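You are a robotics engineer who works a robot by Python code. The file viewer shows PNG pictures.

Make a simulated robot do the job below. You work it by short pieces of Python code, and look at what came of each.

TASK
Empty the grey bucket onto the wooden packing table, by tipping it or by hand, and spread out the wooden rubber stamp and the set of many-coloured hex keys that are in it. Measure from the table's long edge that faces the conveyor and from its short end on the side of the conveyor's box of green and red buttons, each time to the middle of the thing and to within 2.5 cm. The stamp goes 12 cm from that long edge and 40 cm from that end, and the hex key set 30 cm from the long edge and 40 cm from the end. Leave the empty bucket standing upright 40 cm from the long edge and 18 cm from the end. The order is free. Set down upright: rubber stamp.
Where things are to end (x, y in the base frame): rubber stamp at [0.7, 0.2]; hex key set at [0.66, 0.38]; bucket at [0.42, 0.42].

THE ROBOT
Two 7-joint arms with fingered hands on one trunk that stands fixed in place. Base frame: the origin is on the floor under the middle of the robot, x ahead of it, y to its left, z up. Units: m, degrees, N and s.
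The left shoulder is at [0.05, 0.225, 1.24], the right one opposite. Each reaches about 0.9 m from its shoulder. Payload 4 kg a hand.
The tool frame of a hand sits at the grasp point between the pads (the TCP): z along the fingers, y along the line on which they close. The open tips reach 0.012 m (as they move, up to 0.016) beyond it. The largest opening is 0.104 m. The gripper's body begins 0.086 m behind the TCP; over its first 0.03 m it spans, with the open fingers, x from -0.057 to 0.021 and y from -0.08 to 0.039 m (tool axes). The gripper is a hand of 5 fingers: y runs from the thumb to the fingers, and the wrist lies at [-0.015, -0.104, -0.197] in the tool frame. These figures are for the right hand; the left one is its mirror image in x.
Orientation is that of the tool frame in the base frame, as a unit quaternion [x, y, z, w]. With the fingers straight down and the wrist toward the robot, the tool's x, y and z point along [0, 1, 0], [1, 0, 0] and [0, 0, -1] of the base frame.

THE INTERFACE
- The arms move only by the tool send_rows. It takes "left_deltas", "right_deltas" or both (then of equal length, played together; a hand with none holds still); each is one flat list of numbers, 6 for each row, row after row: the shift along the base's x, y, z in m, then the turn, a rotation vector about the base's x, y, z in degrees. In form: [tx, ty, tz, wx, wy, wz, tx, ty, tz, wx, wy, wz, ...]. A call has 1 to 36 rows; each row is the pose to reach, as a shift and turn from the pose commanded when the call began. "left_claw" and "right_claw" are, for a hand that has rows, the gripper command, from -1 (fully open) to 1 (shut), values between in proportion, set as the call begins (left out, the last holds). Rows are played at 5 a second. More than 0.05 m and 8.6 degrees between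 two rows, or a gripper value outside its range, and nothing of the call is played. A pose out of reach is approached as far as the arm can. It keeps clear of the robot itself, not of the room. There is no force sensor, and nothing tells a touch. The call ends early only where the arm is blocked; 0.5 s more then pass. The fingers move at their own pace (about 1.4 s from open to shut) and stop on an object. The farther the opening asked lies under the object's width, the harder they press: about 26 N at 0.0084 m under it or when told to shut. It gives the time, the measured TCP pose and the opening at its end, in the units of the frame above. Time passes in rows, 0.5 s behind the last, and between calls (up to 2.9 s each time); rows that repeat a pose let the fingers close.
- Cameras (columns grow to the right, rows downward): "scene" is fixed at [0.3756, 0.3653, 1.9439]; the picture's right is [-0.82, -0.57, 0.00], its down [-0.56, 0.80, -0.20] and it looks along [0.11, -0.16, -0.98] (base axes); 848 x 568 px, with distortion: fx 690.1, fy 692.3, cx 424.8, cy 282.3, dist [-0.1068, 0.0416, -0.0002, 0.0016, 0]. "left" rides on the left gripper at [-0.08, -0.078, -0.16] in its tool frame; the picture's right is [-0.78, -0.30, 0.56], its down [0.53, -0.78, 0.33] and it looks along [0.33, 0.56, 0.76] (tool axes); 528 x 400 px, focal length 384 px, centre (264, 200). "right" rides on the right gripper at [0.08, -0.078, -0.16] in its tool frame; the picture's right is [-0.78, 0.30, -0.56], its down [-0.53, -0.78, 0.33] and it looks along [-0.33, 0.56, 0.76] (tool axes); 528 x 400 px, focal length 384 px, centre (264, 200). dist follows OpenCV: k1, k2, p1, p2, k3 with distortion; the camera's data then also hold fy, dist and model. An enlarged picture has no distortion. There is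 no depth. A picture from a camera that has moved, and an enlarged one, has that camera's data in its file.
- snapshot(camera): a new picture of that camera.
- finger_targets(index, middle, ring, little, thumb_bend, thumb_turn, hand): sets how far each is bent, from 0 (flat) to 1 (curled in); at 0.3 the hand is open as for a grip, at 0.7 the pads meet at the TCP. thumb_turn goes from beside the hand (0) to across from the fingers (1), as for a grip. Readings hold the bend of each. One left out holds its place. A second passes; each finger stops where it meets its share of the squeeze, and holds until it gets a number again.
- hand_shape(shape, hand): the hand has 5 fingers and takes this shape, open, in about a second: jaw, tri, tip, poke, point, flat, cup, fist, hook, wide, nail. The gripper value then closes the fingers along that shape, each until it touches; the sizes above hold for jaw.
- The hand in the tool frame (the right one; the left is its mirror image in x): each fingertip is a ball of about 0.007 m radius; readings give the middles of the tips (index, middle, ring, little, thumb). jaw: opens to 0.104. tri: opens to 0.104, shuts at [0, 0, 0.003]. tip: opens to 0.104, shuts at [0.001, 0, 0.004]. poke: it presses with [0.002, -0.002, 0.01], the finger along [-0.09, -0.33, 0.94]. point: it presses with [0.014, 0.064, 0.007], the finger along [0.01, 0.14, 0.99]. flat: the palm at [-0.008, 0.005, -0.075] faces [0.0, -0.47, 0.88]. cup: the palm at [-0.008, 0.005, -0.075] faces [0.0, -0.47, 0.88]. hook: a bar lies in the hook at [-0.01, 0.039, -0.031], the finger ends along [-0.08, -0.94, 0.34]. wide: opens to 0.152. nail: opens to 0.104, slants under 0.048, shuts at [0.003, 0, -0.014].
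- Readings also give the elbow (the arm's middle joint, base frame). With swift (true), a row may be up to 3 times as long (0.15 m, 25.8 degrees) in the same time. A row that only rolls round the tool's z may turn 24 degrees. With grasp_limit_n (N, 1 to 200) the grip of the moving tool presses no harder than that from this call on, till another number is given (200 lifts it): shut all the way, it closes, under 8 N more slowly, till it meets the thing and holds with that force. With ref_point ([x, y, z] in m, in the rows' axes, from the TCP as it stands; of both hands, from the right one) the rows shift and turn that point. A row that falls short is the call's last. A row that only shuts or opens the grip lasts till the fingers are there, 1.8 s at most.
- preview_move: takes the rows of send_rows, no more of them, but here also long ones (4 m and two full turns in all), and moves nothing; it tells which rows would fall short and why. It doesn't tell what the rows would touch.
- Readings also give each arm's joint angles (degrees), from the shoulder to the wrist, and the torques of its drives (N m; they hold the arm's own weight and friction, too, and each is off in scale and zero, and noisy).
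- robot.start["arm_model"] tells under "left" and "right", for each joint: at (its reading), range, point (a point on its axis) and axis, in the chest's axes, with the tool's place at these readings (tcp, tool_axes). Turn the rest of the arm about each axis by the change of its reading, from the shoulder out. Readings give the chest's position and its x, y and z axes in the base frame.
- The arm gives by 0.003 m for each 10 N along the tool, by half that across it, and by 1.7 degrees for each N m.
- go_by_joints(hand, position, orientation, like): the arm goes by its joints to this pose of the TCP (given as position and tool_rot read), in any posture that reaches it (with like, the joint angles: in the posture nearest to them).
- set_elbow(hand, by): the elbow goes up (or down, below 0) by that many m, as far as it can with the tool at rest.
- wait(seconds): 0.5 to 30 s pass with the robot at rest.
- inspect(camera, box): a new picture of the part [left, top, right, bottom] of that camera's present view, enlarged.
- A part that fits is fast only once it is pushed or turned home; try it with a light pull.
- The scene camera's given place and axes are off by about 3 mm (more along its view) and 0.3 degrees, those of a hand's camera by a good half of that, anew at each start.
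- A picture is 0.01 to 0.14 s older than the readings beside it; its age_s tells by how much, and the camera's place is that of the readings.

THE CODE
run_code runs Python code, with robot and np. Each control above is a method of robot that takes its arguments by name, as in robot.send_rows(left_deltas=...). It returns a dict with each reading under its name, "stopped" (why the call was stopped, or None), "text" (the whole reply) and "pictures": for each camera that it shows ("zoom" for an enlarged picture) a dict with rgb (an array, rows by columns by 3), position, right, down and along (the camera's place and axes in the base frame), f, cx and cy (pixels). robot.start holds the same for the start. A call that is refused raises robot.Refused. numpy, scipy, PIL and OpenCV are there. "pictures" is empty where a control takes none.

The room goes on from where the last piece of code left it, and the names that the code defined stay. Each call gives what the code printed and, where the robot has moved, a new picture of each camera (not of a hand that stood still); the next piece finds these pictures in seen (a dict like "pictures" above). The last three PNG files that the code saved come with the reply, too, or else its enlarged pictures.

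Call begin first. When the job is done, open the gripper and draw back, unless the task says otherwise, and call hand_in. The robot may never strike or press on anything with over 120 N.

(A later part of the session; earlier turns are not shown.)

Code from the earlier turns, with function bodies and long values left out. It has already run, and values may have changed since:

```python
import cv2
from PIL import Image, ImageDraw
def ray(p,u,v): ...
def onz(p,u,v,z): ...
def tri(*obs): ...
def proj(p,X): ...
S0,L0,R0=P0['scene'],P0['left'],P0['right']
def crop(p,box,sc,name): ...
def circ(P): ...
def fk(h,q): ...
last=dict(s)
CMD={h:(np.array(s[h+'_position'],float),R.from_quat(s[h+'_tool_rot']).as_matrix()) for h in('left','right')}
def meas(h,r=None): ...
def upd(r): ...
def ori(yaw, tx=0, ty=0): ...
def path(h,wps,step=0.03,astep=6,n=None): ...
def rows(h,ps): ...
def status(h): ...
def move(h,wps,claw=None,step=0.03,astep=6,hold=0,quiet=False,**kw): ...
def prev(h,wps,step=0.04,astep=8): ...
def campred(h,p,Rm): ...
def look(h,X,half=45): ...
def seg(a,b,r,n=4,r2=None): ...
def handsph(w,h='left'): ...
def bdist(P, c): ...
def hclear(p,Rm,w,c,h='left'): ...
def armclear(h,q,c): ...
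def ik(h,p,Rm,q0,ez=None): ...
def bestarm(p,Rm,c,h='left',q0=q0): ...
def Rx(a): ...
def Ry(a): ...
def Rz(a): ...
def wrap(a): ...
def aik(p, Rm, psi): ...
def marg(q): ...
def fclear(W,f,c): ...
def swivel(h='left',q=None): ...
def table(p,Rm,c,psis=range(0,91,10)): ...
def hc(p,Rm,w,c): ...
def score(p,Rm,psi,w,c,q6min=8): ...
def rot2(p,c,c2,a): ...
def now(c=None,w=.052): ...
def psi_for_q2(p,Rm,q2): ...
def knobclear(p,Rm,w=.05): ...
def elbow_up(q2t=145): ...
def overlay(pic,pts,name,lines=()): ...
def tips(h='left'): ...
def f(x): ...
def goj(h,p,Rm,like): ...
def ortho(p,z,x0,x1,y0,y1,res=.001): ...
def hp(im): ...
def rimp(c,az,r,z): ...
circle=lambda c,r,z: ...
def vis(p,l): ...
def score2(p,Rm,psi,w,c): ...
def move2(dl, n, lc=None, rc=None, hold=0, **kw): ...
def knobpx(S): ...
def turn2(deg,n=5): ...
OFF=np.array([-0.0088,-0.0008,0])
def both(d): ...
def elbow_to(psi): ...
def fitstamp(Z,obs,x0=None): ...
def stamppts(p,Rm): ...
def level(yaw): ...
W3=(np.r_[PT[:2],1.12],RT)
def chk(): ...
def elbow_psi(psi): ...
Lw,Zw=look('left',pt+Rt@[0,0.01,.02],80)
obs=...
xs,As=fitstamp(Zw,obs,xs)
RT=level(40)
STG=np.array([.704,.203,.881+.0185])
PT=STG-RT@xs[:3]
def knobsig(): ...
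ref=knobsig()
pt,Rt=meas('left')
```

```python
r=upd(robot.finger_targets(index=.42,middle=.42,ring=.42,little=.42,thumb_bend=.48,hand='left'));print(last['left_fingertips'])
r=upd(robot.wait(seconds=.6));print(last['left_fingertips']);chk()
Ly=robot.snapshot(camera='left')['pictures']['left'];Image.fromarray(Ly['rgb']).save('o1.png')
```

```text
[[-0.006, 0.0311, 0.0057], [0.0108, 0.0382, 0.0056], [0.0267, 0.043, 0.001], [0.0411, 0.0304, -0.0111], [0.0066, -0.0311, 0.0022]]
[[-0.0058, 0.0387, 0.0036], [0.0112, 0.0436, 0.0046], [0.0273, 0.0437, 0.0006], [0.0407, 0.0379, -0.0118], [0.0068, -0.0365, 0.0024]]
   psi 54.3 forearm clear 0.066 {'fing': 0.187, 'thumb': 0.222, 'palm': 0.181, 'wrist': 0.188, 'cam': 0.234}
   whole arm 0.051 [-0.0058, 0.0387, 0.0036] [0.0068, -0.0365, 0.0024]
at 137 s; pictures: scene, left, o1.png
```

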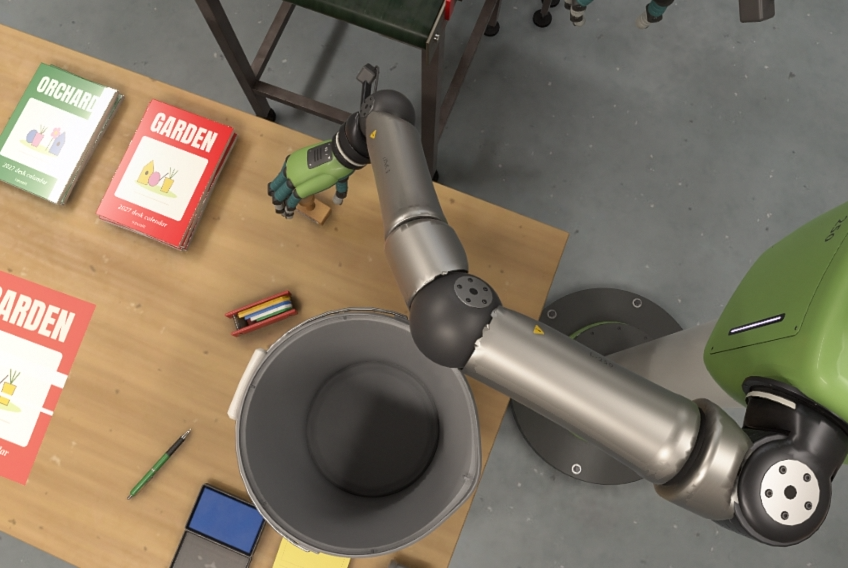

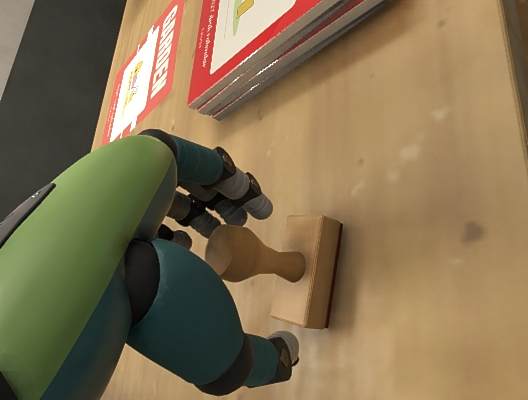

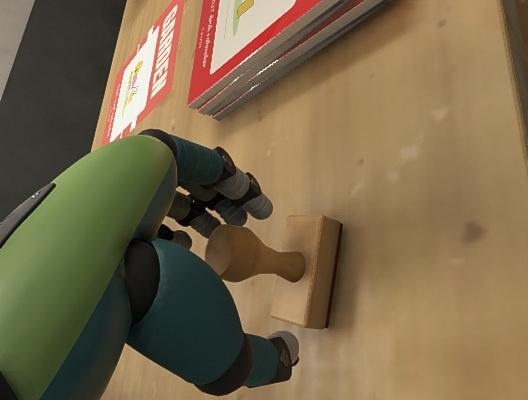

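```python
move('left',[(PT+[0,0,.07],RT)],step=.015,quiet=True);chk()
move('left',[(PT+[0,0,.20],RT)],claw=-1,step=.025,quiet=True,grasp_limit_n=200);chk()
Lz=robot.snapshot(camera='left')['pictures']['left']
move('left',[(np.array([.68,.26,1.25]),level(20))],step=.03,quiet=True);chk()
elbow_psi(60)
move('left',[(np.array([.64,.40,1.26]),ori(0))],step=.03,quiet=True);chk()
move('left',[(np.array([.54,.62,1.26]),ori(10))],step=.03);chk()
move('right',[(None,None)],claw=-1,hold=2,quiet=True)
```

```text
psi 64.2 forearm clear 0.088 {'fing': 0.173, 'thumb': 0.205, 'palm': 0.178, 'wrist': 0.19, 'cam': 0.237}
   whole arm 0.074 [-0.0063, 0.0422, 0.0044] [0.0082, -0.0365, 0.0026]
   psi 65.4 forearm clear 0.166 {'fing': 0.177, 'thumb': 0.196, 'palm': 0.205, 'wrist': 0.23, 'cam': 0.276}
   whole arm 0.127 [-0.0061, 0.0586, 0.0024] [0.0004, -0.0605, 0.0011]
   psi 71.8 forearm clear 0.233 {'fing': 0.19, 'thumb': 0.166, 'palm': 0.237, 'wrist': 0.243, 'cam': 0.283}
   whole arm 0.157 [-0.0061, 0.0586, 0.0024] [0.0004, -0.0605, 0.0011]
q [129.6, 27.4, -123.7, 76.0, 82.2, -76.7, 58.6] [0.2994, 0.3701, 1.4338]
   psi 58.9 forearm clear 0.258 {'fing': 0.189, 'thumb': 0.166, 'palm': 0.237, 'wrist': 0.243, 'cam': 0.283}
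   whole arm 0.181 [-0.0061, 0.0586, 0.0024] [0.0004, -0.0605, 0.0011]
   psi 82.7 forearm clear 0.214 {'fing': 0.146, 'thumb': 0.115, 'palm': 0.208, 'wrist': 0.225, 'cam': 0.261}
   whole arm 0.165 [-0.0061, 0.0586, 0.0024] [0.0004, -0.0605, 0.0011]
left t 146.3 pos [0.5399 0.621  1.2602] err [-0.0001  0.001   0.0002] rot err 0.5 w 0.0981 
   q [137.6, 72.8, -115.7, 66.6, 93.3, -76.5, 1.6] elbow [0.1362, 0.5552, 1.3224] 
   tau [10.78, -12.87, 7.06, 0.31, -0.05, 0.7, -0.03] bend [0.3, 0.3, 0.3, 0.3, 0.34, 0.97]
   psi 100.8 forearm clear 0.213 {'fing': 0.146, 'thumb': 0.126, 'palm': 0.21, 'wrist': 0.234, 'cam': 0.26}
   whole arm 0.175 [-0.0061, 0.0586, 0.0024] [0.0004, -0.0605, 0.0011]
at 148 s; pictures: scene, right, left
```

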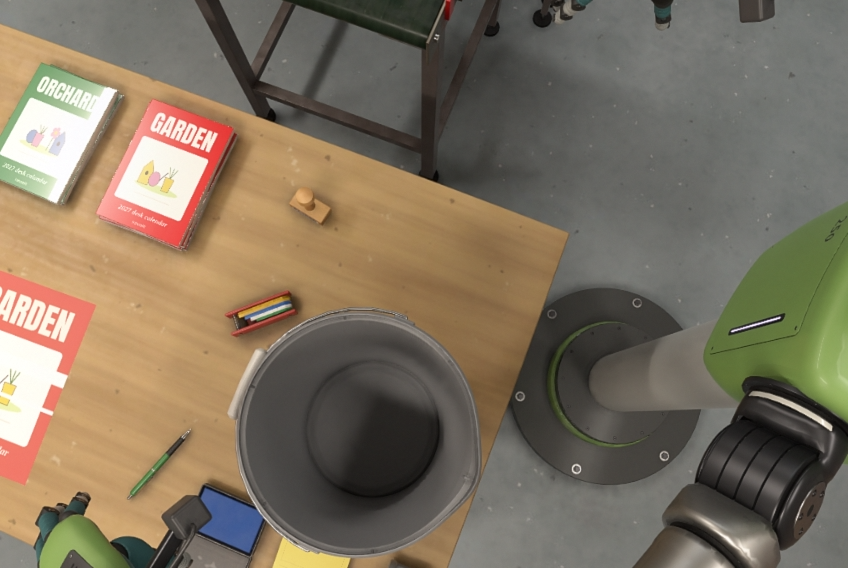

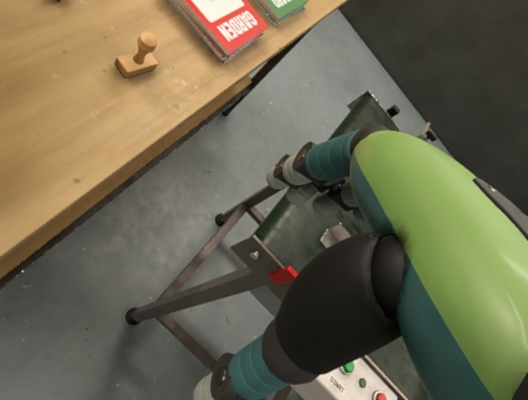

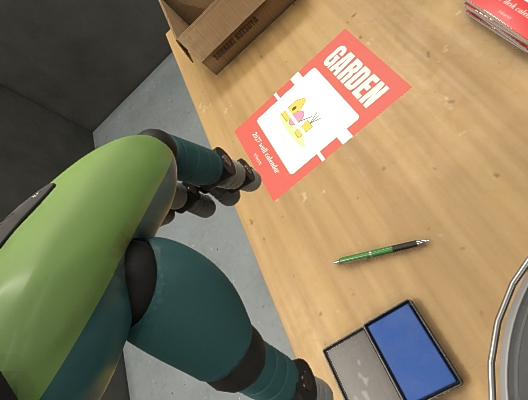

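```python
r=upd(robot.wait(seconds=2));SF=robot.snapshot(camera='scene')['pictures']['scene']
c=onz(SF,568,233,.881);e1=onz(SF,0,25,.881)-c;e1/=np.linalg.norm(e1);e2=np.array([-e1[1],e1[0],0])
items={'stamp':np.mean([onz(SF,u,v,.899) for u,v in((290,203),(299,188),(330,208),(321,223))],0),
'hex':np.mean([onz(SF,u,v,.907) for u,v in((226,315),(289,291),(296,309),(233,333))],0),
'bucket':onz(SF,373,428.5,.884)}
for k,p in items.items():print(k,'long edge %.3f end %.3f'%((p-c)@e2,(p-c)@e1),'base',(p+OFF)[:2])
d=np.abs(cv2.GaussianBlur(SF['rgb'],(0,0),1).astype(int)-cv2.GaussianBlur(S0['rgb'],(0,0),1).astype(int)).max(2)
Image.fromarray(np.clip(d*3,0,255).astype(np.uint8)).save('diff.png')
Image.fromarray(robot.inspect(camera='scene',box=[190,165,440,350])['pictures']['zoom']['rgb']).save('fin.png')
```

```text
stamp long edge 0.113 end 0.398 base [0.7065 0.1976]
hex long edge 0.297 end 0.399 base [0.6639 0.3774]
bucket long edge 0.396 end 0.175 base [0.423  0.4207]
at 154 s; pictures: scene, diff.png, fin.png
```

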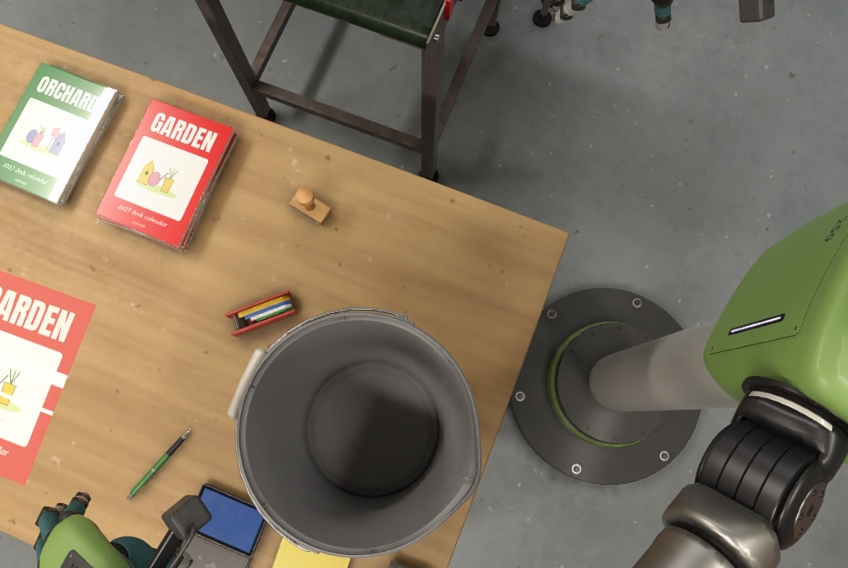

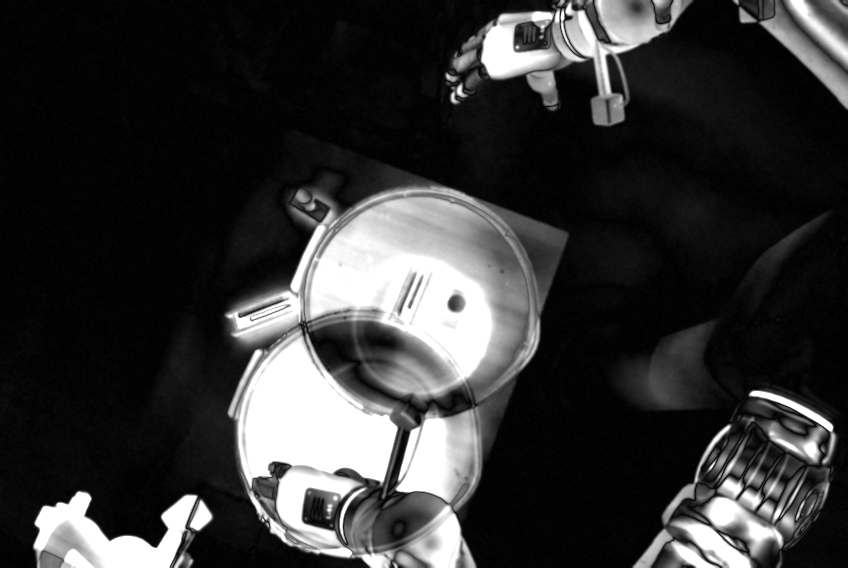

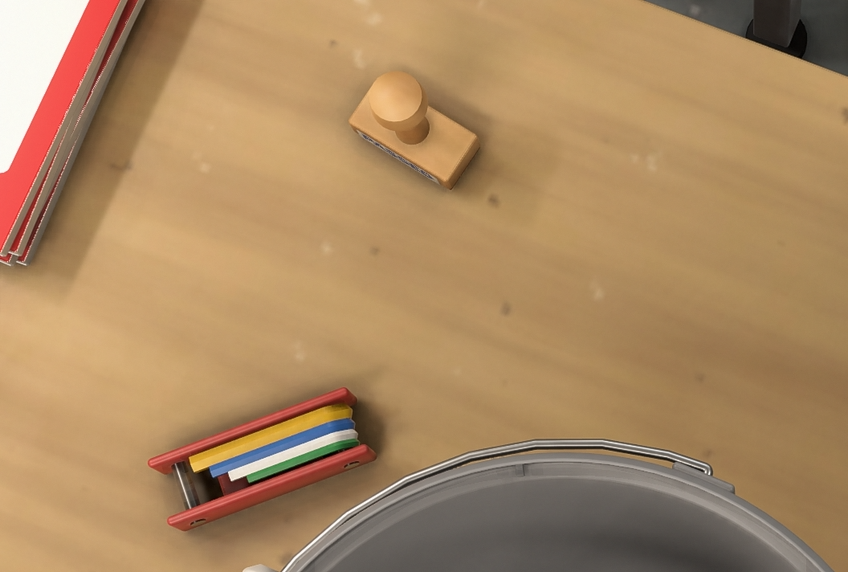

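Request:
hand_in()

```text
Handed in.
```

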